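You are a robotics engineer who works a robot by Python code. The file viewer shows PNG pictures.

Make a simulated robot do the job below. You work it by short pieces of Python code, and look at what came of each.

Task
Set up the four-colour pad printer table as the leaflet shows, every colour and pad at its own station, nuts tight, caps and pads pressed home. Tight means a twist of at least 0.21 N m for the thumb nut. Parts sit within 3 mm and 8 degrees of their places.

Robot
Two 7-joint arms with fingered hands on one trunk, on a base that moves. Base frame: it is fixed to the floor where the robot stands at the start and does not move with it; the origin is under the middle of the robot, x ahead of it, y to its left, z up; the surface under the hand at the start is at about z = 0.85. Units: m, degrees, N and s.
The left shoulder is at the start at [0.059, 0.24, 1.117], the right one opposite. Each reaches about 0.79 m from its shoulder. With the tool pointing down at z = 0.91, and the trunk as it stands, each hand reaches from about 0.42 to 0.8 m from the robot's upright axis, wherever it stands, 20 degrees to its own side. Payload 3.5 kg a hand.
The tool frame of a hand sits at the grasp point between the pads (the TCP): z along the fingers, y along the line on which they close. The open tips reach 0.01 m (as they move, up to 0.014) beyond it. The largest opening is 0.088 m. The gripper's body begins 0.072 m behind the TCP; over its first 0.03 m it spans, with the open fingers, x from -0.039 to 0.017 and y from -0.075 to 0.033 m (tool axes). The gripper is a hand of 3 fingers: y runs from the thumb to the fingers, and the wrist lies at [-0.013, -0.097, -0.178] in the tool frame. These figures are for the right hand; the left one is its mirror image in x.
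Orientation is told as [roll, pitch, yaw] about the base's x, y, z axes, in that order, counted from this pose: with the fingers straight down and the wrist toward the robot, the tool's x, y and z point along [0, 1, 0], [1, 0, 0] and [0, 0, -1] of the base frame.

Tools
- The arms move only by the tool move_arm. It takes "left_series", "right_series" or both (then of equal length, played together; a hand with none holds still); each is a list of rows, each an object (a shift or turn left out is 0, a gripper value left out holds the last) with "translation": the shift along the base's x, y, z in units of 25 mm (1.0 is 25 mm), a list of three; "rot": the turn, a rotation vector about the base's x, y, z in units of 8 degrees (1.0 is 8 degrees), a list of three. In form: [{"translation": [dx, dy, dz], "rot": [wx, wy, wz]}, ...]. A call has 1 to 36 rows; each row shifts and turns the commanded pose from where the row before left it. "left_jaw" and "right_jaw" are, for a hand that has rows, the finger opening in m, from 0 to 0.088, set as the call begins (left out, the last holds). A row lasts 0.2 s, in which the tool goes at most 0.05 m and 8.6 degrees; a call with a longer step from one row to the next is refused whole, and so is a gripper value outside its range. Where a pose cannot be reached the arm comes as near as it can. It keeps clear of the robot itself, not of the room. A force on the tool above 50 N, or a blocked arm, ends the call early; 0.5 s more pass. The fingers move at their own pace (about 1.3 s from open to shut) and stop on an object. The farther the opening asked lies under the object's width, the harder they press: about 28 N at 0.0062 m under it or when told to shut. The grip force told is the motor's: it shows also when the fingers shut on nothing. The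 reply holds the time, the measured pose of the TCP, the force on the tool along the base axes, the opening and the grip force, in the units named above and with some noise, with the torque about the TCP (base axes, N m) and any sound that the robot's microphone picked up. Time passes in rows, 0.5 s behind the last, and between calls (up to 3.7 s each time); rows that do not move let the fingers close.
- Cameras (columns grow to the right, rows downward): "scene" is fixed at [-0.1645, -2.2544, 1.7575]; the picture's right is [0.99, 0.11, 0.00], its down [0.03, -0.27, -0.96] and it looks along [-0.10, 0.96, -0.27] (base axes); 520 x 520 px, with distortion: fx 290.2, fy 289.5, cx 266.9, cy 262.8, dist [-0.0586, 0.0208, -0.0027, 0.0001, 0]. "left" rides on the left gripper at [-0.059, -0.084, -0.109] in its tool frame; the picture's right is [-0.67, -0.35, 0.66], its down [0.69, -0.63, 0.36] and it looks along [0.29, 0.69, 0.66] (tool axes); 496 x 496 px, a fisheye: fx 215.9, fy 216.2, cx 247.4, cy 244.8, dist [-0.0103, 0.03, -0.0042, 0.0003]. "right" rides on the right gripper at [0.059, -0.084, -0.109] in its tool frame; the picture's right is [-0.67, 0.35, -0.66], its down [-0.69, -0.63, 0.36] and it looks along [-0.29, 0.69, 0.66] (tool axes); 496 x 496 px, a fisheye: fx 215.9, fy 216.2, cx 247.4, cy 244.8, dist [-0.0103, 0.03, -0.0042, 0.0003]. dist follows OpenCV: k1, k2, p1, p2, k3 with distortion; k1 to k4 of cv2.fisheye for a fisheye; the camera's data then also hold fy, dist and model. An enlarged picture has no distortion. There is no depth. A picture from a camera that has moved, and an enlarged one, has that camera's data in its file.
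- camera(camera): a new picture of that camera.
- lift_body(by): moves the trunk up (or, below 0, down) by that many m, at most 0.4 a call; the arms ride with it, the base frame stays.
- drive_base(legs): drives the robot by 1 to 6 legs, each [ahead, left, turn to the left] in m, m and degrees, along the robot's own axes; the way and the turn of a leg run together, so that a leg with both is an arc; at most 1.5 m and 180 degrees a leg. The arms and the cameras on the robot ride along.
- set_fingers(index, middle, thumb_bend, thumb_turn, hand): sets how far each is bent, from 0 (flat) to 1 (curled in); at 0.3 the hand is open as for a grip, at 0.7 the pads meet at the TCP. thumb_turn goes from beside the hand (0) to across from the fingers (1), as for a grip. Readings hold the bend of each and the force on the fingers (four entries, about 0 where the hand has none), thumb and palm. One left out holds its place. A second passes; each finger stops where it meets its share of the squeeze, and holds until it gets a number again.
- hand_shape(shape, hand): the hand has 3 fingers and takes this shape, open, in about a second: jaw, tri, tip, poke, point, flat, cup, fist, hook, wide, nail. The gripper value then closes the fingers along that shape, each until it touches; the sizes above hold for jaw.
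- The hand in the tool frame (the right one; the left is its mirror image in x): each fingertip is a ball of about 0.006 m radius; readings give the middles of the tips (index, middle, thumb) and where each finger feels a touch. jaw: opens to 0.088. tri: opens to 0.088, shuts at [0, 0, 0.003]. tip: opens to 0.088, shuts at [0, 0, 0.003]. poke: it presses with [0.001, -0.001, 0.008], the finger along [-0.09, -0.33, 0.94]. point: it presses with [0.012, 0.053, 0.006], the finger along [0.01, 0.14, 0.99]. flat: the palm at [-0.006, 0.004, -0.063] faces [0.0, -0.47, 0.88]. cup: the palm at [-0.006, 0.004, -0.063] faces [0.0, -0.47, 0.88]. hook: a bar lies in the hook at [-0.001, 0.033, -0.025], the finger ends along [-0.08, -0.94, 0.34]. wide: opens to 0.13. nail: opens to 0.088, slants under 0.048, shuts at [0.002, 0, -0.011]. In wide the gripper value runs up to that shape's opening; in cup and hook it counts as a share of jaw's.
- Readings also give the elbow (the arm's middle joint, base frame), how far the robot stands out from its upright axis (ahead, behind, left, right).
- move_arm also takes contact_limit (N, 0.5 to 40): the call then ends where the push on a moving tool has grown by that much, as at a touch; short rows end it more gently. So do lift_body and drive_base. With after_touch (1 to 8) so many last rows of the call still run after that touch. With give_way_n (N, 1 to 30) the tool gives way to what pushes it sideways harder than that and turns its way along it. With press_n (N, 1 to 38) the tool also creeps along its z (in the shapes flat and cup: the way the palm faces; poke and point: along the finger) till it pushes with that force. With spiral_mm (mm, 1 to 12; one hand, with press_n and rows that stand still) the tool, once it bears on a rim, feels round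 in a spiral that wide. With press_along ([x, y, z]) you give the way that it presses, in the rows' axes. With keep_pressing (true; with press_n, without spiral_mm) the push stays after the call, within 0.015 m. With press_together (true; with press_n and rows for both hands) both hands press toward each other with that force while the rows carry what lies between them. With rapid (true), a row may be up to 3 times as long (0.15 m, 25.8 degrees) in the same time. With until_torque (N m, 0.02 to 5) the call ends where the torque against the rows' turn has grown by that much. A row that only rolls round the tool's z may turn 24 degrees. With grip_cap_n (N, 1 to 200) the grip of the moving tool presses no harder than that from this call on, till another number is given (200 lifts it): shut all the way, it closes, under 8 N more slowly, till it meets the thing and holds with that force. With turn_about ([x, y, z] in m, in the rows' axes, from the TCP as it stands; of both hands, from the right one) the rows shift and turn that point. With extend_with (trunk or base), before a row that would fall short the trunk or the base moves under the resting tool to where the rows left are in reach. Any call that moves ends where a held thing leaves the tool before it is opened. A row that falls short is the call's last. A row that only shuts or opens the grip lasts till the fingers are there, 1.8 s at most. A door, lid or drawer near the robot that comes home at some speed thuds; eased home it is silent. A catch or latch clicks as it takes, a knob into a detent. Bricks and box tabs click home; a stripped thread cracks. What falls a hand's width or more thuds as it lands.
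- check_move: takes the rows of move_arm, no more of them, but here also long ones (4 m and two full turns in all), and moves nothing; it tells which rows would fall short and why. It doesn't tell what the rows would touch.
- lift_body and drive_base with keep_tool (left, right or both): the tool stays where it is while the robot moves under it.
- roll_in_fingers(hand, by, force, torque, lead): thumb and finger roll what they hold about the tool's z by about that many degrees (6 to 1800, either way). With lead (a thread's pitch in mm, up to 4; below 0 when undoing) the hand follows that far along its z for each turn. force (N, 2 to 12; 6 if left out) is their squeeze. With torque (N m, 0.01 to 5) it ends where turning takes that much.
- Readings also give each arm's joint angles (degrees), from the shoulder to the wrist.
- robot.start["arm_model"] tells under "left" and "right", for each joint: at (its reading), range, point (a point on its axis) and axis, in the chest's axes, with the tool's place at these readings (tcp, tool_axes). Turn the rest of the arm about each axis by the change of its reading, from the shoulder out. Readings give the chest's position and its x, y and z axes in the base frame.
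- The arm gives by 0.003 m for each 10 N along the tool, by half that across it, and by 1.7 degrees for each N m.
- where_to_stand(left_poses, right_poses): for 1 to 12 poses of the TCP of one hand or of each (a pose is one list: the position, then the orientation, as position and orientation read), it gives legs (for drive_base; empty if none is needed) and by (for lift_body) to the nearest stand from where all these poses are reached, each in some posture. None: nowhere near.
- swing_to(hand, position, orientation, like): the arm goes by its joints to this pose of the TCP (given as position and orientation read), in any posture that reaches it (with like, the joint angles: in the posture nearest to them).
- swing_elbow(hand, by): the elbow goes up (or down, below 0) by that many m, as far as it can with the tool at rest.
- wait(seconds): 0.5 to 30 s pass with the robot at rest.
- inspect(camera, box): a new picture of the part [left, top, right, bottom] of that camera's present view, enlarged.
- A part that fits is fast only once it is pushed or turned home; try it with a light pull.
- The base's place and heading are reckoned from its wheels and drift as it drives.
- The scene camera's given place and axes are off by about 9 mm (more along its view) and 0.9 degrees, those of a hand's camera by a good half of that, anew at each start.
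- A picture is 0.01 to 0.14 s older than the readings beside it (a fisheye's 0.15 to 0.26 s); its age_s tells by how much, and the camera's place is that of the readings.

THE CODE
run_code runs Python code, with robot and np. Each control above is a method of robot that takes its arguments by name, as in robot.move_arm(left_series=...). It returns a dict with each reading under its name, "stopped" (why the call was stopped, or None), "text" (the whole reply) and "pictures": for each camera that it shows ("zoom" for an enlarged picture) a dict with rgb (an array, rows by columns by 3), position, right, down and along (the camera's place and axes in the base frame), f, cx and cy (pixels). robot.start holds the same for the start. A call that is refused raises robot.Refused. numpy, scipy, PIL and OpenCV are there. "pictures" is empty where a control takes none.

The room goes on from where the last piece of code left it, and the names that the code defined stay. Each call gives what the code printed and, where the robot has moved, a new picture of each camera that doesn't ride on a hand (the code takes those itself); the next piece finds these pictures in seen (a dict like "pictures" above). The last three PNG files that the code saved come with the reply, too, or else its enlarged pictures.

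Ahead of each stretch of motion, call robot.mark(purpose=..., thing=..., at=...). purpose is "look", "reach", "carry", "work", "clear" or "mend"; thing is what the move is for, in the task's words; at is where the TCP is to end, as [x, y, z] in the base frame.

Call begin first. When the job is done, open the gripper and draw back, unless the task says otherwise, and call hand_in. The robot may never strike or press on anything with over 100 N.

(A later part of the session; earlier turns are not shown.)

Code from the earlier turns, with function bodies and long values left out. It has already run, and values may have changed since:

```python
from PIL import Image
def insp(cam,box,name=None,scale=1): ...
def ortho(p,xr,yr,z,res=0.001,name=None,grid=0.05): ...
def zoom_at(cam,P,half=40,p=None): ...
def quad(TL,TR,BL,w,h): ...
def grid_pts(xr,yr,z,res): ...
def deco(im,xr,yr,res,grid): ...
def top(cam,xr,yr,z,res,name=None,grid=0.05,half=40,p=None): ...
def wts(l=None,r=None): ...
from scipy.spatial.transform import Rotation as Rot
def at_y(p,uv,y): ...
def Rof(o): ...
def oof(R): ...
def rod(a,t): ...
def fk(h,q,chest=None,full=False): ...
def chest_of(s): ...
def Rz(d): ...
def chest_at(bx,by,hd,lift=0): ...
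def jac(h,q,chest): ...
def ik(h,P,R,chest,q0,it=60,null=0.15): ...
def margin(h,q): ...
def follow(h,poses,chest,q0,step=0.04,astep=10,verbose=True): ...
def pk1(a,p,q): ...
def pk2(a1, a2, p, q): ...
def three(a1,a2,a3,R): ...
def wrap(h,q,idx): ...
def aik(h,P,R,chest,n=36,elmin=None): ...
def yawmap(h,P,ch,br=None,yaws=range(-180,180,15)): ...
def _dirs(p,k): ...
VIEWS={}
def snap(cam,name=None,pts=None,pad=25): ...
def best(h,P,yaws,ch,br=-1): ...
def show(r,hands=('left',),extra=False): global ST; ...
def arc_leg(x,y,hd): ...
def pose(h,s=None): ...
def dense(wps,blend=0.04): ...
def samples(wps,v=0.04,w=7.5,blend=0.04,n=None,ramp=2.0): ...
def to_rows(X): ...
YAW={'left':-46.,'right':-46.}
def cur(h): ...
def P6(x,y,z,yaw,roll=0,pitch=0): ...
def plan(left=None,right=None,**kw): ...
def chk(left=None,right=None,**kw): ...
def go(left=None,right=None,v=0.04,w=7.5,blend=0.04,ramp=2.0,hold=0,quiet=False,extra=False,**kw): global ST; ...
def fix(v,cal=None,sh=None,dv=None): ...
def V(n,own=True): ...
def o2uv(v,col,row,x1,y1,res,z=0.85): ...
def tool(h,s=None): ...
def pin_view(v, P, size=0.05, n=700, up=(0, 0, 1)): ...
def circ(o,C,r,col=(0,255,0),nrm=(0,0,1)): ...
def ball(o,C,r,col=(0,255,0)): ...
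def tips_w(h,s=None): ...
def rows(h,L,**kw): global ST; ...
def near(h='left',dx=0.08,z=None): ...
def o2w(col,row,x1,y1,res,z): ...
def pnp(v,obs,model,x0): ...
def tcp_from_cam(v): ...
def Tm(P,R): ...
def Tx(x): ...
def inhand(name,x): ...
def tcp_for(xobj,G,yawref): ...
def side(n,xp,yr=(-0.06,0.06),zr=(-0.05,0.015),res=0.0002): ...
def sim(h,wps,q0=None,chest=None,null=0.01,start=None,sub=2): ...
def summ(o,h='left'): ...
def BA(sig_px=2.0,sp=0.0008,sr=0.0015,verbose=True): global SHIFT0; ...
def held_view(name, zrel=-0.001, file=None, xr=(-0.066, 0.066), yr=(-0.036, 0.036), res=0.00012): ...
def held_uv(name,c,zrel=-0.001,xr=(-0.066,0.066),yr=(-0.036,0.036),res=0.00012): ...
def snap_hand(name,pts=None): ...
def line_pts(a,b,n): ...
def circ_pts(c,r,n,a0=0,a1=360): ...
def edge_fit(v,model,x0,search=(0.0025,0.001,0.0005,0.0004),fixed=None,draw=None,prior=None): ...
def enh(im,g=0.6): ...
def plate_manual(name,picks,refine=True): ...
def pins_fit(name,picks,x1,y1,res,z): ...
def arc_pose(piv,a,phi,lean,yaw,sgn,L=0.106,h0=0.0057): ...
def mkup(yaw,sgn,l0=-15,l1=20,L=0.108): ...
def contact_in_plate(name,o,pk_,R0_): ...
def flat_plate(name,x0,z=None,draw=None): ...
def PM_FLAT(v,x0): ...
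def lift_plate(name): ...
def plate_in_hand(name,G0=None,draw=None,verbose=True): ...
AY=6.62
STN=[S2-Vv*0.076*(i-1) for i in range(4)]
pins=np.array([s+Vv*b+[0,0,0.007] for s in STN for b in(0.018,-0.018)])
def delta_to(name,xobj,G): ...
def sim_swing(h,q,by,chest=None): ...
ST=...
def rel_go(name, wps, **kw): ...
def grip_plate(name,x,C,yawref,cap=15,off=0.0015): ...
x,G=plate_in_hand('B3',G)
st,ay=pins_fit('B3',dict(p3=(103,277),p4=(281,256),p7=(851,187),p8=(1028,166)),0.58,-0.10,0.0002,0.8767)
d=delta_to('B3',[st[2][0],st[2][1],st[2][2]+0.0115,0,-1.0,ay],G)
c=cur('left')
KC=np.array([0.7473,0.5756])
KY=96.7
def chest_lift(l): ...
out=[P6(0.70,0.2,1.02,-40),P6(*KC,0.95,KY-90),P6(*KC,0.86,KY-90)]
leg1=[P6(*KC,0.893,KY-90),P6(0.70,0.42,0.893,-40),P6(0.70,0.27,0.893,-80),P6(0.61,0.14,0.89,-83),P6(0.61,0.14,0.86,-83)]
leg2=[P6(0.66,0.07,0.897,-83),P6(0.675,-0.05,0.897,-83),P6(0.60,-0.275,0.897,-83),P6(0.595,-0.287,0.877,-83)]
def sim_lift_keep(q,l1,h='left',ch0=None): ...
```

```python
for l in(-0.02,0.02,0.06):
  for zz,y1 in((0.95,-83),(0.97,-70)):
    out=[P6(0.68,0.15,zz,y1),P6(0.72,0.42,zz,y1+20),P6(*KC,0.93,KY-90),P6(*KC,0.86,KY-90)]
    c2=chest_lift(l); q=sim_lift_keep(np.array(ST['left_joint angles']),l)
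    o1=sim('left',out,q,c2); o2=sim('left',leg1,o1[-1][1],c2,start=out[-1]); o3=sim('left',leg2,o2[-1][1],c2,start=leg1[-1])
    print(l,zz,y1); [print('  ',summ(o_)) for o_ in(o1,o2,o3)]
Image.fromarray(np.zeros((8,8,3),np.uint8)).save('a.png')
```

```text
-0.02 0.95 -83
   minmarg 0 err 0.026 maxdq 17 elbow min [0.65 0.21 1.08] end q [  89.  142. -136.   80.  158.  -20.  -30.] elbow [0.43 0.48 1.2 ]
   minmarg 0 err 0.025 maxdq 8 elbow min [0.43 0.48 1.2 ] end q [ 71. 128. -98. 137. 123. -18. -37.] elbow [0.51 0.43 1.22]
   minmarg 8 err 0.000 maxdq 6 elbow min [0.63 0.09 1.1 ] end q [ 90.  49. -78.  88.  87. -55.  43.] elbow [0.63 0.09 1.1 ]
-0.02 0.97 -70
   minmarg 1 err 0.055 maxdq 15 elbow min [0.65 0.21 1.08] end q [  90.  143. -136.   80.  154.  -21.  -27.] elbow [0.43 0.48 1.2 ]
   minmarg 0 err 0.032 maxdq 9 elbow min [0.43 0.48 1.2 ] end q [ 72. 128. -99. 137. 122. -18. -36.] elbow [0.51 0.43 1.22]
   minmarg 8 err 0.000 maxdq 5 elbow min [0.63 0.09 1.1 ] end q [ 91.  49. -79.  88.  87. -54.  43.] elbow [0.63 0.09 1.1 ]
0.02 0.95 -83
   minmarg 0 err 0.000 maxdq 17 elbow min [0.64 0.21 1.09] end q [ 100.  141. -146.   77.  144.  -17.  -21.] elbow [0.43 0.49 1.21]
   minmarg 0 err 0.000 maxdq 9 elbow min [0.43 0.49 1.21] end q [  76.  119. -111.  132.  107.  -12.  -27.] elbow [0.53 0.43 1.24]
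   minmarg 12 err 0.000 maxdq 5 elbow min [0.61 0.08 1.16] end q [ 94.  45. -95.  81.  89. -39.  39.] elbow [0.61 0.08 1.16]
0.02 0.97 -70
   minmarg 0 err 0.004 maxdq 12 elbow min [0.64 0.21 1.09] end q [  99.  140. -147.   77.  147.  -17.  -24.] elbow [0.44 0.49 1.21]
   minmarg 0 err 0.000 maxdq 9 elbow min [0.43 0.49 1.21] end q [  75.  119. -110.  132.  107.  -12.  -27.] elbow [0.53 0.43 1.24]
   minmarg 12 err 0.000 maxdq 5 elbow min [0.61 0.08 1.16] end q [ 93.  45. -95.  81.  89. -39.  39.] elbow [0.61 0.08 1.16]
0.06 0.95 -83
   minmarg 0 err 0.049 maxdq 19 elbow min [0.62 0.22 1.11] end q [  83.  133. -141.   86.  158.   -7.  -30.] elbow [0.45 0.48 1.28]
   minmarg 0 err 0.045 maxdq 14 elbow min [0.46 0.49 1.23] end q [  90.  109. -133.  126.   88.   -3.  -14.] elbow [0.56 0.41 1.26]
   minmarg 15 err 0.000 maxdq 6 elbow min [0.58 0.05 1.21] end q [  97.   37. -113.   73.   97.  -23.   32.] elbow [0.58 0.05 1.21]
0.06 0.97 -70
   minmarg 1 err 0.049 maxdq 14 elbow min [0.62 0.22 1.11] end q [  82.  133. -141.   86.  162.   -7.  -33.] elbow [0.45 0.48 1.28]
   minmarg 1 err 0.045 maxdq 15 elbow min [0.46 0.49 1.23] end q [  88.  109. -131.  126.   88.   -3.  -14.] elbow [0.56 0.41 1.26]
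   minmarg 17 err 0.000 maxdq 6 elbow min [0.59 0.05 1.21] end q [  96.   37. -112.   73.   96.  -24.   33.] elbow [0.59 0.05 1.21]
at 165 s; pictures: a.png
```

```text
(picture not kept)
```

```python
def options(hov,legs,c2,q_now,elmin=1.0,top=8,n=48):
    res=[]
    for mg,q,el in aik('left',hov[:3],Rof(hov[3:]),c2,n=n,elmin=elmin):
        if q[5]>0 or mg<5: continue
        o=sim('left',legs,q,c2,start=hov); Q=np.array([p[1] for p in o]); E=np.array([p[2][3] for p in o])
        tr=[fk('left',q_now+(q-q_now)*t,c2,True) for t in np.linspace(0,1,15)]; tz=min(t[0][2] for t in tr); ez=min(t[2][3][2] for t in tr)
        res.append((min(margin('left',x) for x in Q),max(p[3] for p in o),np.abs(np.diff(Q,axis=0)).max(),E[:,2].min(),q,el,tz,ez,Q[-1],np.abs(Q[:,5]).min()))
    res=[r_ for r_ in res if r_[1]<0.004]; res.sort(key=lambda r_:r_[5][2])
    for r_ in res[:top]: print('q',r_[4].round(0),'el %.2f | marg %.0f dq %.0f elmin %.2f q6min %.0f | swing tcp zmin %.3f el %.2f'%(r_[5][2],r_[0],r_[2],r_[3],r_[9],r_[6],r_[7]),'end',r_[8].round(0))
    return res
hovK=P6(*KC,0.96,KY-90)
for l in(0.02,0.06):
    c2=chest_lift(l); print(l); res=options(hovK,[P6(*KC,0.86,KY-90)]+leg1+leg2,c2,np.array(ST['left_joint angles']))
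Image.fromarray(np.zeros((8,8,3),np.uint8)).save('a.png')
```

```text
0.02
q [  39.   56.  110.   85.   31. -132.  -12.] el 1.01 | marg 0 dq 9 elmin 0.96 q6min 68 | swing tcp zmin 0.962 el 1.01 end [119. -23. 141.  80. -39. -68. -69.]
q [-31.  49.  81.  85.  88. -99.  25.] el 1.01 | marg 13 dq 4 elmin 0.93 q6min 89 | swing tcp zmin 0.941 el 0.98 end [ 55.  19. -21.  80.  65. -92.  25.]
q [  45.   58.  112.   85.   22. -129.  -19.] el 1.03 | marg 0 dq 9 elmin 0.98 q6min 68 | swing tcp zmin 0.963 el 1.03 end [119. -23. 141.  80. -39. -68. -69.]
q [-36.  50.  78.  85.  91. -93.  25.] el 1.03 | marg 13 dq 4 elmin 0.95 q6min 84 | swing tcp zmin 0.930 el 0.99 end [ 56.  22. -25.  80.  67. -89.  27.]
q [  51.   59.  114.   85.   14. -125.  -26.] el 1.05 | marg 0 dq 9 elmin 1.00 q6min 68 | swing tcp zmin 0.964 el 1.05 end [119. -23. 141.  80. -39. -68. -69.]
q [-42.  51.  76.  85.  93. -87.  25.] el 1.05 | marg 13 dq 5 elmin 0.97 q6min 78 | swing tcp zmin 0.919 el 0.99 end [ 58.  24. -28.  80.  68. -87.  28.]
q [  57.   62.  115.   85.    5. -121.  -33.] el 1.07 | marg 0 dq 9 elmin 1.02 q6min 68 | swing tcp zmin 0.966 el 1.08 end [119. -23. 141.  80. -39. -68. -69.]
q [-48.  53.  73.  85.  96. -81.  25.] el 1.07 | marg 14 dq 5 elmin 0.98 q6min 72 | swing tcp zmin 0.906 el 0.99 end [ 59.  27. -32.  80.  70. -84.  29.]
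0.06
q [ -18.   45.   81.   85.   78. -104.   20.] el 1.00 | marg 18 dq 4 elmin 0.92 q6min 89 | swing tcp zmin 0.961 el 1.00 end [ 50.   8.  -9.  72.  53. -89.  12.]
q [  26.   47.  106.   85.   41. -126.   -6.] el 1.01 | marg 0 dq 12 elmin 0.97 q6min 64 | swing tcp zmin 0.961 el 1.01 end [109. -23. 137.  72. -37. -64. -70.]
q [-23.  46.  78.  85.  80. -99.  21.] el 1.02 | marg 18 dq 4 elmin 0.93 q6min 87 | swing tcp zmin 0.959 el 1.01 end [ 50.  10. -13.  72.  55. -88.  14.]
q [  32.   49.  109.   85.   34. -125.  -11.] el 1.02 | marg 0 dq 11 elmin 0.98 q6min 64 | swing tcp zmin 0.961 el 1.02 end [109. -23. 137.  72. -37. -64. -69.]
q [-29.  47.  75.  85.  83. -94.  22.] el 1.03 | marg 18 dq 4 elmin 0.95 q6min 83 | swing tcp zmin 0.954 el 1.01 end [ 51.  13. -17.  72.  57. -86.  16.]
q [  37.   51.  112.   85.   27. -124.  -18.] el 1.03 | marg 0 dq 11 elmin 0.99 q6min 64 | swing tcp zmin 0.962 el 1.04 end [109. -23. 137.  72. -37. -64. -70.]
q [-34.  48.  72.  85.  85. -88.  23.] el 1.05 | marg 18 dq 4 elmin 0.96 q6min 78 | swing tcp zmin 0.947 el 1.02 end [ 52.  15. -21.  72.  60. -84.  17.]
q [  43.   53.  114.   85.   19. -121.  -24.] el 1.05 | marg 0 dq 11 elmin 1.00 q6min 64 | swing tcp zmin 0.963 el 1.05 end [109. -23. 137.  72. -37. -64. -69.]
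at 165 s; pictures: a.png
```

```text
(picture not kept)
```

```python
robot.mark(purpose='reach',thing='black plate',at=[0.747,0.576,0.86])
r=show(robot.lift_body(by=0.135))
res=options(hovK,[P6(*KC,0.86,KY-90)]+leg1+leg2,chest_of(ST),np.array(ST['left_joint angles']),elmin=1.07,top=10)
Image.fromarray(np.zeros((8,8,3),np.uint8)).save('a.png')
```

```text
t=167.6 stopped=None
 left pos [0.6221, -0.1709, 1.1117] ori [0.1, 0.1, -75.1] F [0.1, -0.2, 0.2] T [-0.02, -0.03, 0.02] w 0.0661 grip 0.0 elbow [0.63, 0.2, 1.22] q [81, 65, -52, 102, 104, -84, 51]
 base [0.1166, 0.1082, -46.1] chest [0.1216, 0.1008, 1.1859]
q [-39.  50.  69.  84.  87. -82.  23.] el 1.07 | marg 19 dq 4 elmin 0.98 q6min 72 | swing tcp zmin 0.914 el 1.02 end [ 52.  17. -24.  71.  61. -81.  17.]
q [  48.   54.  117.   84.   10. -116.  -32.] el 1.07 | marg 0 dq 11 elmin 1.03 q6min 64 | swing tcp zmin 0.964 el 1.08 end [107. -23. 136.  71. -37. -64. -69.]
q [-45.  52.  66.  84.  89. -76.  23.] el 1.09 | marg 19 dq 4 elmin 0.99 q6min 67 | swing tcp zmin 0.902 el 1.03 end [ 53.  19. -27.  71.  63. -79.  19.]
q [  53.   57.  119.   84.    3. -112.  -38.] el 1.10 | marg 0 dq 9 elmin 1.05 q6min 64 | swing tcp zmin 0.966 el 1.10 end [107. -23. 136.  71. -37. -64. -69.]
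q [-50.  54.  64.  84.  92. -70.  23.] el 1.11 | marg 18 dq 5 elmin 1.00 q6min 62 | swing tcp zmin 0.892 el 1.03 end [ 54.  21. -30.  71.  64. -77.  20.]
q [  59.   59.  121.   84.   -5. -108.  -45.] el 1.12 | marg 0 dq 7 elmin 1.07 q6min 64 | swing tcp zmin 0.967 el 1.12 end [107. -23. 136.  71. -37. -64. -69.]
q [-56.  56.  61.  84.  94. -64.  23.] el 1.13 | marg 13 dq 5 elmin 1.01 q6min 56 | swing tcp zmin 0.881 el 1.04 end [ 55.  23. -33.  71.  66. -75.  21.]
q [  65.   62.  123.   84.  -13. -103.  -51.] el 1.14 | marg 0 dq 6 elmin 1.09 q6min 63 | swing tcp zmin 0.969 el 1.15 end [107. -23. 137.  71. -37. -63. -70.]
q [ 70.  64. 125.  84. -20. -98. -57.] el 1.16 | marg 0 dq 5 elmin 1.12 q6min 64 | swing tcp zmin 0.970 el 1.17 end [107. -23. 136.  71. -37. -64. -69.]
q [ 76.  67. 126.  84. -27. -93. -62.] el 1.19 | marg 0 dq 4 elmin 1.14 q6min 64 | swing tcp zmin 0.972 el 1.20 end [107. -23. 136.  71. -37. -64. -70.]
at 168 s; pictures: scene, a.png
```

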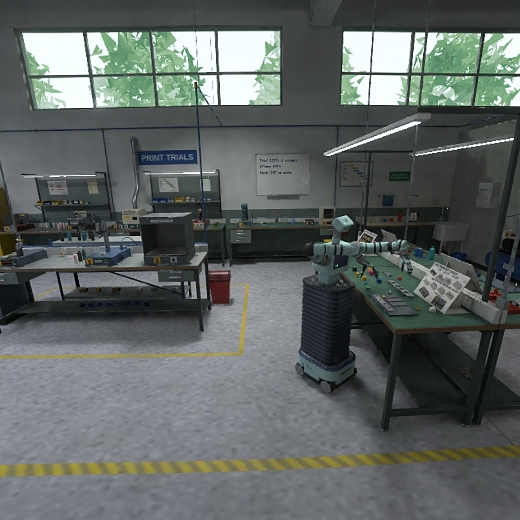

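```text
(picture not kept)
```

```python
def swing_path(q,h='left',n=9):
    q0=np.array(ST[h+'_joint angles']); ch=chest_of(ST)
    return np.array([np.r_[t[0],t[2][3]] for t in [fk(h,q0+(q-q0)*s,ch,True) for s in np.linspace(0,1,n)]])
def near_q(hov,like,h='left'):
    so=aik(h,hov[:3],Rof(hov[3:]),chest_of(ST),n=72); return min((x[1] for x in so),key=lambda q:np.abs(q-like).sum())
def swing(hov,like,h='left'):
    r=robot.swing_to(hand=h,position=hov[:3].tolist(),orientation=[hov[3],hov[4],(hov[5]+180)%360-180],like=[float(a) for a in like]); YAW[h]=float(hov[5]); return show(r,(h,))
hv=P6(KC[0],KC[1]-0.02,1.02,KY-90); q=near_q(hv,np.array([-52,56,72,88,98,-78,26])); print(q.round(0)); sp=swing_path(q); print(sp.round(2))
o=sim('left',[P6(*KC,0.9,KY-90),P6(*KC,0.86,KY-90)]+leg1+leg2,q,start=hv); print(summ(o))
if sp[:,2].min()>0.945 and sp[:,0].max()<0.86:
    r=swing(hv,q)
    r=go([P6(*KC,0.95,KY-90),P6(*KC,0.915,KY-90)],blend=0.02,hold=2,left_jaw=0.066)
    vv=snap('left','K0',grid_pts((0.71,0.79),(0.505,0.645),0.86,0.02),pad=3)
    x,C=flat_plate('K0',[0.7533,0.5249,KY],draw=('a.png',600))
```

```text
[-52.  56.  72.  89.  95. -81.  31.]
[[ 0.62 -0.17  1.11  0.63  0.2   1.22]
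 [ 0.64 -0.15  1.08  0.63  0.23  1.16]
 [ 0.68 -0.11  1.05  0.62  0.27  1.11]
 [ 0.73 -0.04  1.01  0.59  0.32  1.07]
 [ 0.76  0.05  0.97  0.56  0.37  1.05]
 [ 0.79  0.17  0.94  0.51  0.42  1.04]
 [ 0.79  0.3   0.93  0.46  0.47  1.05]
 [ 0.77  0.44  0.96  0.41  0.51  1.09]
 [ 0.74  0.56  1.03  0.36  0.54  1.14]]
minmarg 16 err 0.000 maxdq 4 elbow min [0.56 0.22 0.99] end q [ 53.  19. -27.  71.  63. -79.  19.] elbow [0.53 0.09 1.01]
at 168 s; pictures: none, as the robot has not moved
```

```python
out=[P6(0.70,0.2,1.02,-60),P6(KC[0],KC[1]-0.03,0.99,KY-90),P6(*KC,0.915,KY-90)]
for by in(-0.08,-0.12,-0.15):
    q=sim_swing('left',ST['left_joint angles'],by); o1=sim('left',out,q); o2=sim('left',[P6(*KC,0.86,KY-90)]+leg1,o1[-1][1],start=out[-1]); o3=sim('left',leg2,o2[-1][1],start=leg1[-1])
    print(by,q.round(0)); [print('  ',summ(o_)) for o_ in(o1,o2,o3)]
Image.fromarray(np.zeros((8,8,3),np.uint8)).save('a.png')
```

```text
-0.08 [  67.   51.  -27.  101.  101. -108.   56.]
   minmarg 22 err 0.000 maxdq 6 elbow min [0.39 0.48 1.01] end q [-24.  43.  72.  82.  75. -88.  16.] elbow [0.39 0.48 1.01]
   minmarg 19 err 0.000 maxdq 3 elbow min [0.4  0.41 0.94] end q [ -12.   33.   25.  123.   96. -101.   -5.] elbow [0.4  0.41 0.94]
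   minmarg 21 err 0.000 maxdq 4 elbow min [0.4  0.4  0.94] end q [ 50.  11. -15.  71.  56. -85.  14.] elbow [0.5  0.07 0.99]
-0.12 [  63.   41.  -16.  101.  100. -123.   58.]
   minmarg 21 err 0.000 maxdq 4 elbow min [0.42 0.44 0.98] end q [ -11.   40.   82.   82.   68. -101.   11.] elbow [0.42 0.44 0.98]
   minmarg 18 err 0.000 maxdq 4 elbow min [0.38 0.35 0.91] end q [  -6.   21.   32.  124.   98. -119.   -3.] elbow [0.38 0.35 0.91]
   minmarg 21 err 0.000 maxdq 4 elbow min [0.39 0.35 0.91] end q [ 49.   5.  -5.  70.  50. -89.   9.] elbow [0.47 0.06 0.98]
-0.15 [  61.   31.   -6.  101.   99. -138.   61.]
   minmarg 21 err 0.000 maxdq 5 elbow min [0.45 0.41 0.97] end q [  -3.   39.   89.   82.   63. -107.    7.] elbow [0.45 0.41 0.97]
   minmarg 18 err 0.000 maxdq 4 elbow min [0.37 0.32 0.9 ] end q [  -2.   14.   37.  124.  100. -130.   -1.] elbow [0.37 0.32 0.9 ]
   minmarg 20 err 0.000 maxdq 4 elbow min [0.38 0.32 0.9 ] end q [ 49.   1.   0.  70.  46. -91.   5.] elbow [0.46 0.05 0.98]
at 168 s; pictures: a.png
```

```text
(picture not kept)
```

```python
for by in(0,-0.015,-0.03,-0.045):
    q=sim_swing('left',ST['left_joint angles'],by); o1=sim('left',out,q); o2=sim('left',[P6(*KC,0.86,KY-90)]+leg1,o1[-1][1],start=out[-1]); o3=sim('left',leg2,o2[-1][1],start=leg1[-1])
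    print(by,q.round(0)); [print('  ',summ(o_)) for o_ in(o1,o2,o3)]
Image.fromarray(np.zeros((8,8,3),np.uint8)).save('a.png')
```

```text
0 [ 81.  65. -52. 102. 104. -84.  51.]
   minmarg 2 err 0.000 maxdq 8 elbow min [0.63 0.22 1.22] end q [  92.  136. -145.   78.  153.  -15.  -26.] elbow [0.44 0.49 1.27]
   minmarg 0 err 0.024 maxdq 21 elbow min [0.4  0.51 1.21] end q [  84.  107. -130.  125.   87.   -2.  -14.] elbow [0.56 0.4  1.27]
   minmarg 18 err 0.000 maxdq 6 elbow min [0.58 0.05 1.21] end q [  95.   36. -112.   72.   97.  -23.   31.] elbow [0.58 0.05 1.21]
-0.015 [ 78.  63. -48. 102. 103. -88.  52.]
   minmarg 2 err 0.000 maxdq 8 elbow min [0.63 0.22 1.2 ] end q [  91.  135. -145.   78.  155.  -15.  -28.] elbow [0.44 0.49 1.27]
   minmarg 0 err 0.020 maxdq 30 elbow min [0.4  0.51 1.21] end q [  84.  107. -130.  125.   87.   -2.  -14.] elbow [0.56 0.4  1.27]
   minmarg 18 err 0.000 maxdq 6 elbow min [0.58 0.05 1.21] end q [  95.   36. -112.   72.   97.  -23.   31.] elbow [0.58 0.05 1.21]
-0.03 [ 75.  61. -42. 102. 103. -92.  53.]
   minmarg 2 err 0.000 maxdq 11 elbow min [0.63 0.23 1.19] end q [  90.  135. -145.   78.  158.  -15.  -30.] elbow [0.44 0.49 1.27]
   minmarg 0 err 0.020 maxdq 30 elbow min [0.4  0.51 1.21] end q [  84.  107. -130.  125.   87.   -2.  -14.] elbow [0.56 0.4  1.27]
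   minmarg 18 err 0.000 maxdq 6 elbow min [0.58 0.05 1.21] end q [  95.   36. -112.   72.   97.  -23.   31.] elbow [0.58 0.05 1.21]
-0.045 [ 72.  58. -37. 102. 102. -97.  54.]
   minmarg 23 err 0.000 maxdq 17 elbow min [0.37 0.51 1.05] end q [-35.  47.  63.  81.  81. -76.  19.] elbow [0.37 0.51 1.05]
   minmarg 19 err 0.000 maxdq 3 elbow min [0.42 0.45 0.99] end q [-17.  44.  20. 123.  95. -86.  -7.] elbow [0.42 0.45 0.99]
   minmarg 21 err 0.000 maxdq 4 elbow min [0.55 0.22 0.98] end q [ 52.  17. -24.  71.  61. -81.  18.] elbow [0.52 0.08 1.  ]
at 168 s; pictures: a.png
```

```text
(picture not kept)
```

```python
robot.mark(purpose='reach',thing='black plate',at=[0.747,0.576,0.86])
r=show(robot.swing_elbow(hand='left',by=-0.065))
chk(out); print(summ(sim('left',out)))
r=go(out,blend=0.06,hold=2,left_jaw=0.066)
o2=sim('left',[P6(*KC,0.86,KY-90)]+leg1+leg2); print(summ(o2))
vv=snap('left','K0',grid_pts((0.71,0.79),(0.505,0.645),0.86,0.02),pad=3)
x,C=flat_plate('K0',[0.7533,0.5249,KY],draw=('a.png',600))
```

```text
t=168.6 stopped=None
 left pos [0.6214, -0.1697, 1.1139] ori [0.2, -0.1, -75.1] F [0.1, -0.4, 0.2] T [0.01, -0.01, 0.02] w 0.0661 grip 0.1 elbow [0.63, 0.19, 1.16] q [70, 56, -33, 102, 102, -101, 55]
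 base [0.1167, 0.1081, -46.1] chest [0.1203, 0.1014, 1.1877]
23 rows: every row is in reach
left fingertips at the last pose, as now bent (base frame): [[0.786, 0.575, 0.911], [0.785, 0.589, 0.912], [0.707, 0.571, 0.912]]
minmarg 22 err 0.000 maxdq 9 elbow min [0.38 0.5  1.04] end q [-31.  46.  66.  81.  79. -80.  18.] elbow [0.38 0.5  1.04]
t=174.1 stopped=None
 left pos [0.7475, 0.5778, 0.9129] ori [0.1, 0.2, 6.6] F [0.0, 1.3, 0.4] T [-0.03, -0.01, -0.02] w 0.0661 grip 0.1 elbow [0.38, 0.5, 1.03] q [-30, 45, 68, 82, 79, -82, 18]
 base [0.1167, 0.1081, -46.1] chest [0.1217, 0.104, 1.1837]
 left_mean force: [0.03, -0.26, -0.23]
 right_mean force: [0.21, 0.08, -0.16]
 left joints allow a turn about the tool's z of: [70.0, -140.0]
minmarg 19 err 0.000 maxdq 4 elbow min [0.43 0.43 0.96] end q [ 52.  15. -21.  70.  59. -83.  16.] elbow [0.51 0.08 1.  ]
K0 (72, 104, 0.28) [ 0.7564  0.5267  0.858   0.      0.     96.5648] centre [0.7506 0.5774 0.858 ]
at 174 s; pictures: scene, a.png
```

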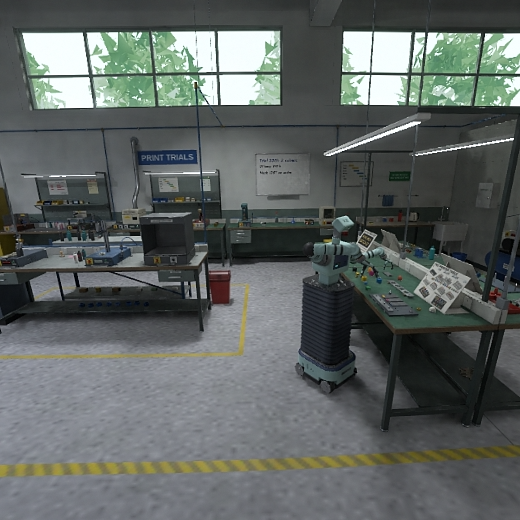

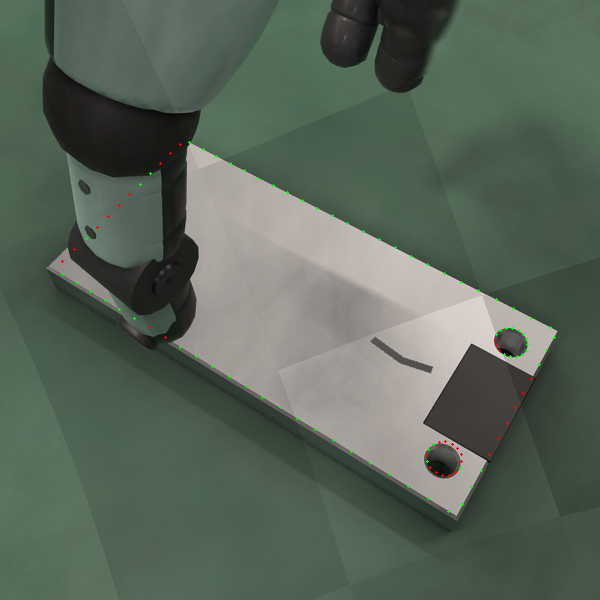

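```python
def grip_plate(name,x,C,yawref,cap=15,off=0.0004,side=0.0015):
    a=np.array([np.cos(np.radians(x[5])),np.sin(np.radians(x[5]))]); b=np.array([-a[1],a[0]]); yaw=(x[5]-90-yawref+180)%360-180+yawref; xy=C[:2]+a*off+b*side
    P,_=tcp_from_cam(VIEWS[name]); W=[P6(*xy,C[2]+0.0025,yaw)]
    if P[2]>C[2]+0.035: W=[P6(*xy,C[2]+0.025,yaw)]+W
    rel_go(name,W,v=0.018,blend=0.01,quiet=True)
    r=rows('left',[[0,0,0]]*5,press_n=3.5,quiet=True); print('press',r['left_position'],r['left_contact_force'],r.get('left_touch'))
    r=rows('left',[[0,0,0]]*6,press_n=3,left_jaw=0.0,grip_cap_n=cap)
    if r['left_finger_force']<cap*0.8: r=rows('left',[[0,0,0]]*4,press_n=3)
    return r
r=show(robot.swing_elbow(hand='left',by=0.04))
r=grip_plate('K0',x,C,6)
robot.mark(purpose='carry',thing='black plate',at=[0.61,0.13,0.86])
x,G=lift_plate('K1')
```

```text
t=176.1 stopped=None
 left pos [0.7454, 0.5771, 0.9123] ori [0.0, 0.1, 6.5] F [-0.2, -0.3, 0.4] T [-0.03, -0.03, -0.02] w 0.0661 grip 0.1 elbow [0.6, 0.3, 1.07] q [46, 54, 126, 82, 7, -108, -42]
 base [0.1166, 0.1081, -46.1] chest [0.1212, 0.1023, 1.1848]
press [0.7476, 0.5745, 0.8601] [-0.9, -1.4, 2.2] [None, [0.0077, 0.039, 0.0096], None]
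t=180.3 stopped=None
 left pos [0.7481, 0.5749, 0.8603] ori [0.1, -0.1, 6.5] F [2.1, -0.5, 3.2] T [0.0, -0.11, 0.04] w 0.0499 grip 14.8 elbow [0.58, 0.3, 1.04] q [40, 49, 129, 78, 10, -101, -45]
   tips [[-0.0054, 0.0314, 0.0032], [0.0081, 0.0308, 0.0029], [-0.0001, -0.0331, 0.0032]] ff [10.9, 7.6, 0.0, 0.0, 14.9, 0.1]
 base [0.1167, 0.1081, -46.1] chest [0.1213, 0.1015, 1.1855]
 left_mean force: [0.74, -0.19, 3.06]
 left_touch: [[-0.0057, 0.028, 0.004], [0.0095, 0.029, 0.0064], [0.0006, -0.0292, 0.0027]]
 right_mean force: [-0.08, 0.11, -0.1]
 left joints allow a turn about the tool's z of: [60.0, -140.0]
t=181.8 stopped=None
 left pos [0.7489, 0.5749, 0.868] ori [0.2, 0.2, 6.6] F [-0.1, -0.2, -5.6] T [-0.04, -0.01, -0.01] w 0.0494 grip 15.1 elbow [0.59, 0.3, 1.04] q [42, 50, 128, 79, 9, -103, -44]
   tips [[-0.0053, 0.0301, 0.0027], [0.0081, 0.0308, 0.0029], [0.0002, -0.0332, 0.0035]] ff [9.4, 5.0, 0.0, 0.1, 14.2, 0.0]
 base [0.1166, 0.1081, -46.1] chest [0.1228, 0.1043, 1.184]
 left_mean force: [0.0, -0.32, -5.25]
 left_touch: [[-0.0046, 0.0267, 0.003], [0.009, 0.0267, 0.0036], [-0.0002, -0.029, 0.0035]]
 right_mean force: [-0.22, 0.04, 0.37]
 left joints allow a turn about the tool's z of: [60.0, -140.0]
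K1 (90, 90, 0.15) centre [ 2.03 -0.83 -0.32] z at thumb -0.41 fingers -0.23 front -2.64 rear 2.00 world [ 0.7543  0.5256  0.87    0.3842  2.2184 96.6732]
at 182 s; pictures: scene, a.png
```

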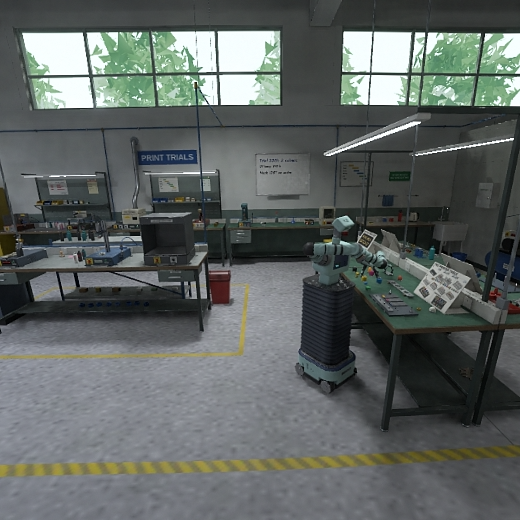

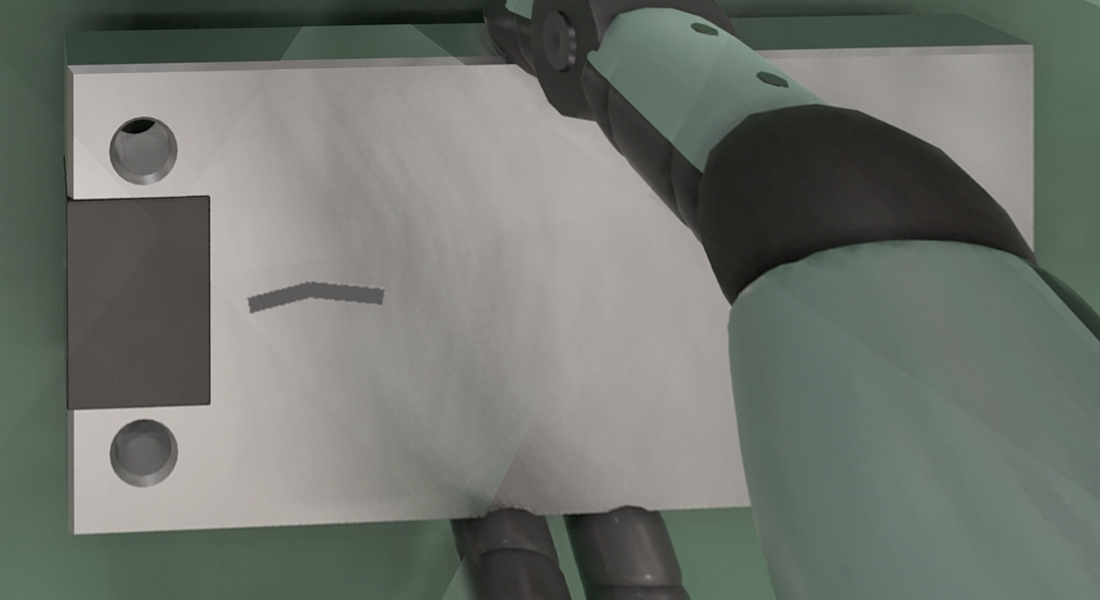

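```python
p=insp('scene',[352,252,397,297],'a.png',1.3)
ori=lambda yaw:[2.0,0,yaw]
leg1=[np.r_[0.742,0.555,0.894,ori(3)],np.r_[0.70,0.42,0.894,ori(-40)],np.r_[0.70,0.27,0.894,ori(-80)],np.r_[0.61,0.13,0.89,ori(-83.4)],np.r_[0.605,0.12,0.866,ori(-83.4)]]
chk(leg1); o=sim('left',leg1); print(summ(o))
for x_,q,pts,e in o[::4]: print(x_.round(2),q.round(0),pts[3].round(2))
q=np.array(ST['left_joint angles']); P,R=fk('left',q,chest_of(ST))
print([ (s[2].round(2).tolist()) for s in sorted(aik('left',P,R,chest_of(ST),n=36),key=lambda s:s[1][2]) if s[1][5]<0 and s[2][2]<1.12])
```

```text
19 rows: every row is in reach
left fingertips at the last pose, as now bent (base frame): [[0.603, 0.089, 0.865], [0.617, 0.09, 0.866], [0.6, 0.153, 0.865]]
minmarg 5 err 0.000 maxdq 5 elbow min [0.59 0.29 1.04] end q [  85.   -6.  127.  128.   19. -147.  -88.] elbow [ 0.46 -0.03  1.1 ]
[0.75 0.57 0.87 0.48 0.17 6.04] [  42.   49.  128.   80.    9. -103.  -44.] [0.59 0.29 1.04]
[ 0.73  0.52  0.89  2.    0.   -6.95] [  51.   47.  126.   91.   13. -118.  -52.] [0.6  0.26 1.06]
[  0.72   0.48   0.89   2.     0.   -22.48] [  57.   46.  127.   97.   17. -132.  -60.] [0.61 0.23 1.07]
[  0.7    0.43   0.89   2.     0.   -38.  ] [  63.   43.  127.  102.   18. -144.  -68.] [0.61 0.2  1.09]
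[  0.7    0.37   0.89   2.     0.   -53.52] [  69.   39.  125.  104.   18. -152.  -74.] [0.61 0.17 1.1 ]
[  0.7    0.31   0.89   2.     0.   -69.05] [  74.   33.  123.  105.   16. -157.  -80.] [0.6  0.13 1.11]
[  0.68   0.24   0.89   2.     0.   -80.65] [  79.   22.  122.  111.   15. -159.  -85.] [0.58 0.07 1.11]
[  0.64   0.18   0.89   2.     0.   -82.29] [  84.    8.  124.  123.   16. -156.  -87.] [0.53 0.01 1.12]
[  0.61   0.12   0.87   2.     0.   -83.4 ] [  86.   -5.  127.  128.   18. -148.  -88.] [ 0.47 -0.03  1.1 ]
[[0.37, 0.53, 1.1], [0.37, 0.52, 1.07], [0.37, 0.51, 1.04], [0.38, 0.49, 1.02], [0.39, 0.48, 1.0], [0.4, 0.46, 0.98], [0.41, 0.44, 0.97], [0.43, 0.42, 0.96], [0.45, 0.39, 0.95], [0.47, 0.37, 0.95], [0.49, 0.36, 0.96], [0.51, 0.34, 0.97], [0.53, 0.32, 0.98], [0.55, 0.31, 1.0], [0.57, 0.3, 1.02], [0.58, 0.3, 1.05], [0.6, 0.3, 1.07], [0.6, 0.3, 1.1]]
at 182 s; pictures: scene, a.png
```

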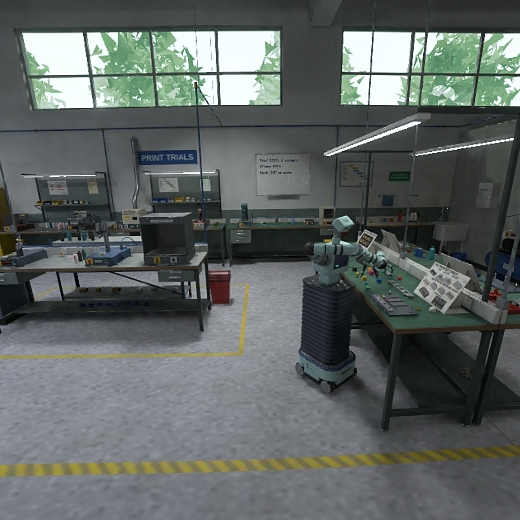

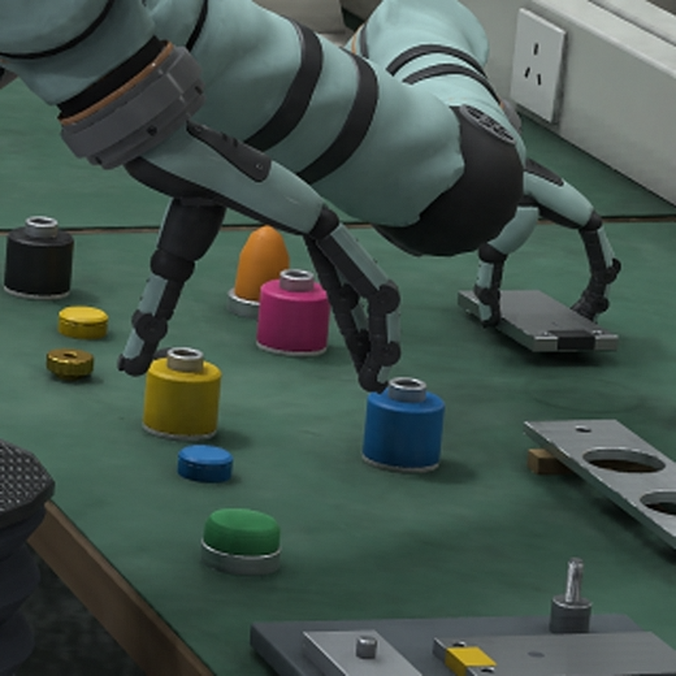

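```python
leg2=[P6(0.66,0.07,0.897,-83),P6(0.675,-0.05,0.897,-83),P6(0.60,-0.275,0.897,-83),P6(0.595,-0.287,0.877,-83)]
chk(leg1+leg2); o=sim('left',leg1+leg2); print(summ(o))
for x_,q,pts,e in o[32::4]+[o[-1]]: print(x_.round(2),q.round(0),pts[3].round(2),pts[5].round(2))
Image.fromarray(np.zeros((8,8,3),np.uint8)).save('a.png')
```

```text
30 rows: every row is in reach
left fingertips at the last pose, as now bent (base frame): [[0.593, -0.318, 0.876], [0.607, -0.317, 0.876], [0.59, -0.254, 0.876]]
minmarg 0 err 0.000 maxdq 10 elbow min [0.59 0.29 1.04] end q [107. -23. 136.  71. -37. -64. -69.] elbow [ 0.36 -0.08  1.18]
[  0.62   0.11   0.87   1.54   0.   -83.31] [  86.   -6.  125.  126.   17. -146.  -86.] [ 0.46 -0.03  1.1 ] [0.61 0.21 1.05]
[  0.66   0.05   0.9    0.06   0.   -83.01] [  88.   -9.  117.  116.    9. -136.  -76.] [ 0.45 -0.04  1.12] [0.66 0.15 1.07]
[  0.67  -0.03   0.9    0.     0.   -83.  ] [  88.  -17.  111.  107.    5. -124.  -69.] [ 0.41 -0.05  1.11] [0.67 0.07 1.07]
[  0.66  -0.11   0.9    0.     0.   -83.  ] [  96.  -22.  118.  101.   -7. -106.  -72.] [ 0.38 -0.07  1.14] [ 0.66 -0.01  1.07]
[  0.63  -0.18   0.9    0.     0.   -83.  ] [107. -22. 131.  92. -22. -85. -76.] [ 0.36 -0.08  1.18] [ 0.63 -0.08  1.07]
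[  0.61  -0.26   0.9    0.     0.   -83.  ] [110. -23. 137.  79. -34. -70. -71.] [ 0.36 -0.08  1.19] [ 0.61 -0.16  1.07]
[  0.6   -0.29   0.88   0.     0.   -83.  ] [107. -23. 136.  71. -37. -64. -69.] [ 0.36 -0.08  1.18] [ 0.6  -0.19  1.05]
at 182 s; pictures: scene, a.png
```

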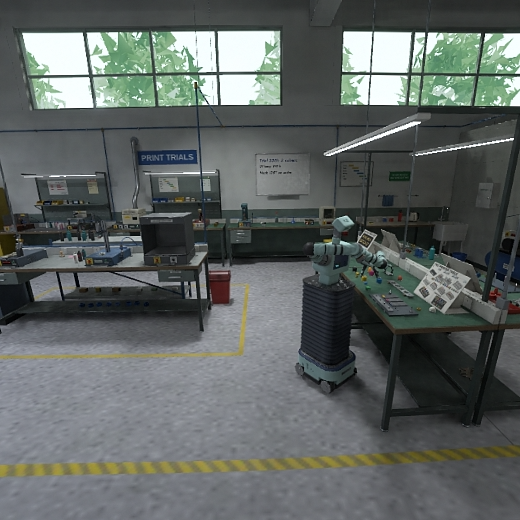

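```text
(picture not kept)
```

```python
ori=lambda yaw:[2.2,0,yaw]
leg1=[np.r_[0.738,0.555,0.893,ori(3)],np.r_[0.688,0.43,0.893,ori(-40)],np.r_[0.69,0.27,0.893,ori(-80)],np.r_[0.612,0.125,0.892,ori(-83.4)],np.r_[0.608,0.112,0.870,ori(-83.4)]]
robot.mark(purpose='carry',thing='black plate',at=[0.608,0.112,0.862])
r=go(leg1,v=0.015,ramp=3,blend=[0.012,0.05,0.05,0.012],hold=2,extra=True)
snap_hand('K2'); x,G=plate_in_hand('K2',G); Image.fromarray(enh(held_view('K2'),0.8)).resize((550,300)).save('a.png')
```

```text
t=190.9 stopped=None
 left pos [0.6079, 0.1122, 0.8712] ori [1.8, -0.3, -82.8] F [-0.2, -0.4, -5.4] T [-0.01, 0.01, -0.01] w 0.0499 grip 14.8 elbow [0.48, -0.03, 1.14] q [92, -2, 133, 128, 6, -137, -101]
   tips [[-0.0055, 0.0309, 0.0039], [0.0081, 0.0308, 0.0029], [0.0003, -0.0322, 0.0028]] ff [8.5, 5.4, 0.1, 0.0, 13.9, 0.0]
 base [0.1166, 0.1081, -46.1] chest [0.1223, 0.1011, 1.1841]
 left_mean force: [-0.07, 0.12, -5.69]
 left_touch: [[-0.005, 0.0269, 0.0041], [0.0092, 0.0269, 0.0026], [0.0002, -0.0288, 0.0031]]
 right_mean force: [-0.18, 0.06, -0.23]
 left joints allow a turn about the tool's z of: [110.0, -40.0]
K2 (68, 90, 0.64) centre [ 2.31 -1.99 -2.18] z at thumb -2.75 fingers -1.62 front -3.18 rear -1.19 world [ 0.5607  0.1077  0.8733  0.8678 -0.7661  7.0625]
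at 191 s; pictures: scene, a.png
```

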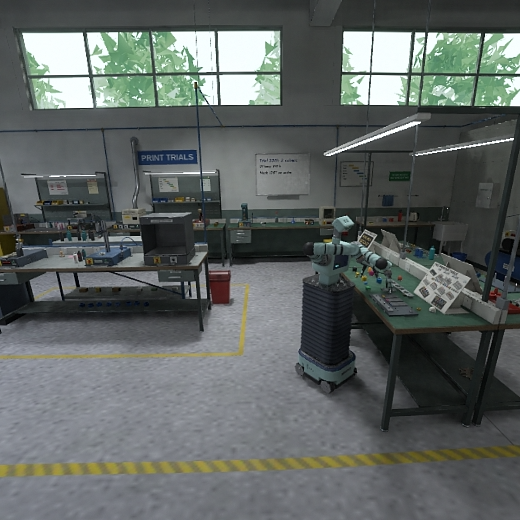

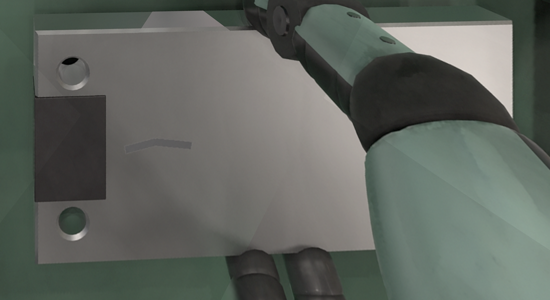

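```python
x,G=plate_manual('K2',dict(h1=(146,146),h2=(146,445),FL=(76,69),FR=(78,526),BL=(1024,48),t1=(212,192),t2=(212,398)))
Image.fromarray(np.zeros((8,8,3),np.uint8)).save('a.png')
```

```text
pnp [ 0.5611  0.1067  0.8717 -0.3452  0.726   7.0126] 1.5
fit [ 0.5609  0.1067  0.8719 -0.2741  0.7848  6.8941] (81, 90, 0.08)
centre [ 2.34 -0.78  0.67] z at thumb 0.65 fingers 0.68 front -1.95 rear 3.29
at 191 s; pictures: a.png
```

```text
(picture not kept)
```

```python
r=rows('left',[[0,0,-0.003,0.2,-0.9,0]]*2+[[0,0,-0.002]]*4,contact_limit=5,quiet=True)
r=rows('left',[[0.0007,0.0004,0]]*2+[[0,0,0]],left_jaw=0.064,quiet=True)
r=rows('left',[[0,0,0]]*5,press_n=3.5,quiet=True); print('press',r['left_position'],r['left_orientation'],r['left_contact_force'],r.get('left_touch'))
r=rows('left',[[0,0,0]]*6,press_n=3,left_jaw=0.0,grip_cap_n=15)
if r['left_finger_force']<12: r=rows('left',[[0,0,0]]*4,press_n=3)
robot.mark(purpose='carry',thing='black plate',at=[0.595,-0.285,0.8765])
x,G=lift_plate('K3')
```

```text
press [0.6088, 0.1125, 0.8595] [3.7, -0.3, -83.0] [-0.3, -1.2, 5.6] [[-0.0078, 0.0427, 0.0088], None, [-0.0034, -0.0435, 0.0094]]
t=197.8 stopped=None
 left pos [0.6096, 0.1125, 0.8601] ori [3.7, -0.3, -83.0] F [0.7, 0.6, 3.2] T [-0.04, 0.02, 0.02] w 0.0504 grip 15.0 elbow [0.48, -0.03, 1.14] q [92, -1, 136, 128, 5, -133, -106]
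   tips [[-0.0047, 0.0308, 0.0027], [0.009, 0.0311, 0.002], [-0.0006, -0.0324, 0.0032]] ff [11.4, 5.1, 0.0, 0.0, 15.3, 0.0]
 base [0.1167, 0.1082, -46.1] chest [0.1211, 0.1008, 1.1833]
 left_mean force: [0.63, -0.79, 3.89]
 left_touch: [[-0.0066, 0.0289, 0.0048], [0.009, 0.0274, 0.0032], [0.0006, -0.0297, 0.0027]]
 right_mean force: [-0.08, -0.16, -0.12]
 left joints allow a turn about the tool's z of: [100.0, -40.0]
t=199.3 stopped=None
 left pos [0.609, 0.1133, 0.8719] ori [3.7, -0.2, -83.0] F [-0.5, -0.2, -5.5] T [0.0, -0.02, 0.03] w 0.0500 grip 15.8 elbow [0.48, -0.04, 1.15] q [94, -1, 135, 130, 4, -134, -106]
   tips [[-0.0047, 0.0308, 0.0027], [0.009, 0.0311, 0.002], [-0.0006, -0.0324, 0.0032]] ff [9.1, 5.0, 0.0, 0.1, 14.3, 0.0]
 base [0.1167, 0.1081, -46.1] chest [0.1233, 0.1003, 1.1828]
 left_mean force: [-0.16, 0.51, -5.56]
 left_touch: [[-0.0046, 0.027, 0.0028], [0.0092, 0.0262, 0.0025], [0.0002, -0.0285, 0.0035]]
 right_mean force: [-0.25, 0.1, 0.0]
 left joints allow a turn about the tool's z of: [100.0, -40.0]
K3 (68, 90, 0.48) centre [ 0.58 -0.67 -0.66] z at thumb -1.22 fingers -0.09 front -4.85 rear 3.54 world [0.5589 0.1074 0.8725 0.9789 0.472  6.6942]
at 199 s; pictures: scene, a.png
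```

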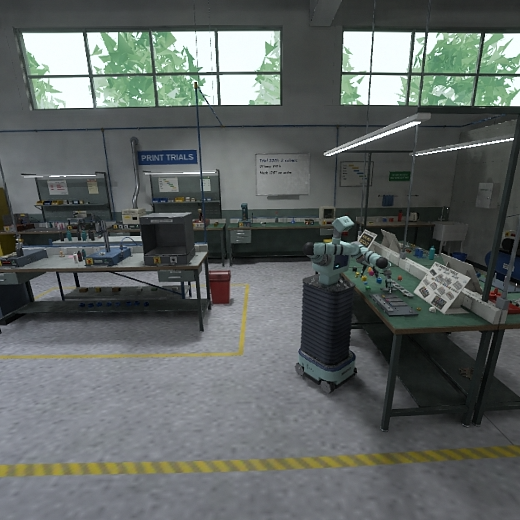

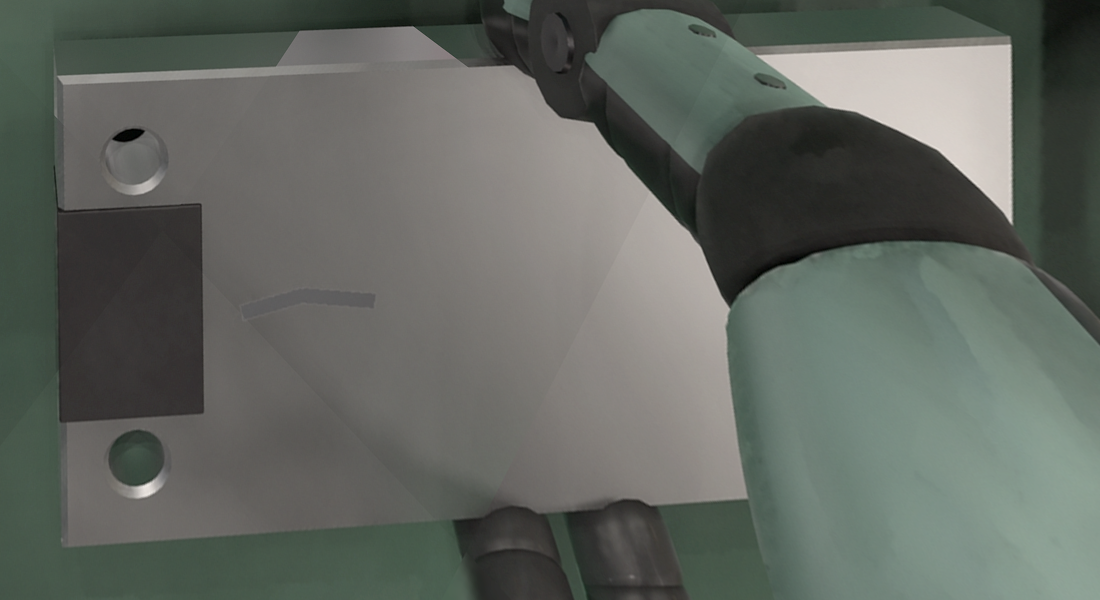

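```python
x,G=plate_manual('K3',dict(h1=(135,161),h2=(138,463),FL=(63,83),FR=(68,545),BL=(1011,44),t1=(201,204),t2=(203,412)))
tg=tcp_for(np.r_[STN[3]+[0,0,0.010],0,0,AY],G,-83); print(tg.round(4)); ori=tg[3:]
W2=[np.r_[0.62,0.10,0.895,ori],np.r_[0.676,0.05,0.897,ori],np.r_[0.676,-0.05,0.897,ori],np.r_[tg[0]+0.008,tg[1]+0.012,0.897,ori],tg+[0,0,0.0145,0,0,0]]
chk(W2); print(summ(sim('left',W2)))
if (G@[0.051,0,0,1])[2]<0.0005:
    r=go(W2,v=0.015,ramp=3,blend=0.03,hold=2,extra=True)
    snap_hand('K4',pins[2:]); x,G=plate_in_hand('K4',G)
    ortho(V('K4',own=False),(0.46,0.59),(-0.37,-0.17),0.8767,0.0002,'a.png',grid=0.02); Image.fromarray(enh(held_view('K4'))).save('b.png')
```

```text
pnp [ 0.5595  0.1068  0.8715  0.2118 -0.0503  7.5994] 1.4
fit [ 0.5595  0.1066  0.8713  0.161  -0.1517  7.6355] (86, 90, 0.12)
centre [ 1.01 -0.68 -0.05] z at thumb -0.25 fingers 0.15 front -3.59 rear 3.49
[  0.5933  -0.2854   0.8766   3.3847  -0.3847 -84.0239]
14 rows: left hand would fall short: row 7, 8, 9, 10, 11, 12, 13, 14 (row 7: the arm would meet the robot's body; short by 0.017 m and 0.0 degrees; another posture of the arm reaches the last pose; with extend_with the robot looks for a place from which the rows are in reach)
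left fingertips at the last pose, as now bent (base frame): [[0.591, -0.317, 0.887], [0.605, -0.316, 0.888], [0.589, -0.254, 0.887]]
minmarg 0 err 0.000 maxdq 6 elbow min [ 0.48 -0.04  1.15] end q [113. -23. 143.  76. -40. -60. -76.] elbow [ 0.35 -0.08  1.2 ]
t=203.2 stopped=None
 left pos [0.6679, -0.0773, 0.8965] ori [3.4, -0.3, -84.2] F [0.9, 0.7, -5.9] T [-0.01, 0.01, -0.01] w 0.0500 grip 15.1 elbow [0.44, -0.06, 1.24] q [114, -4, 146, 105, -29, -86, -105]
   tips [[-0.0047, 0.0308, 0.0027], [0.0091, 0.0315, 0.0049], [0.0006, -0.0315, 0.0024]] ff [9.2, 5.3, 0.0, 0.0, 14.5, 0.0]
 base [0.1167, 0.1081, -46.1] chest [0.1225, 0.0989, 1.183]
 left_touch: [[-0.0049, 0.0265, 0.0022], [0.0092, 0.0276, 0.0038], [0.0012, -0.0296, 0.003]]
 left hand out of reach, approached as far as the arm can: row 17 (row 17: the arm would meet the robot's body; short by 0.006 m and 0.0 degrees)
 left joints allow a turn about the tool's z of: [150.0, 0.0]
K4 (85, 90, 0.14) centre [ 1.43 -0.65  0.37] z at thumb 0.17 fingers 0.57 front -3.16 rear 3.90 world [ 0.6189 -0.0813  0.8962  0.116   0.2499  5.5338]
at 203 s; pictures: scene, a.png, b.png
```

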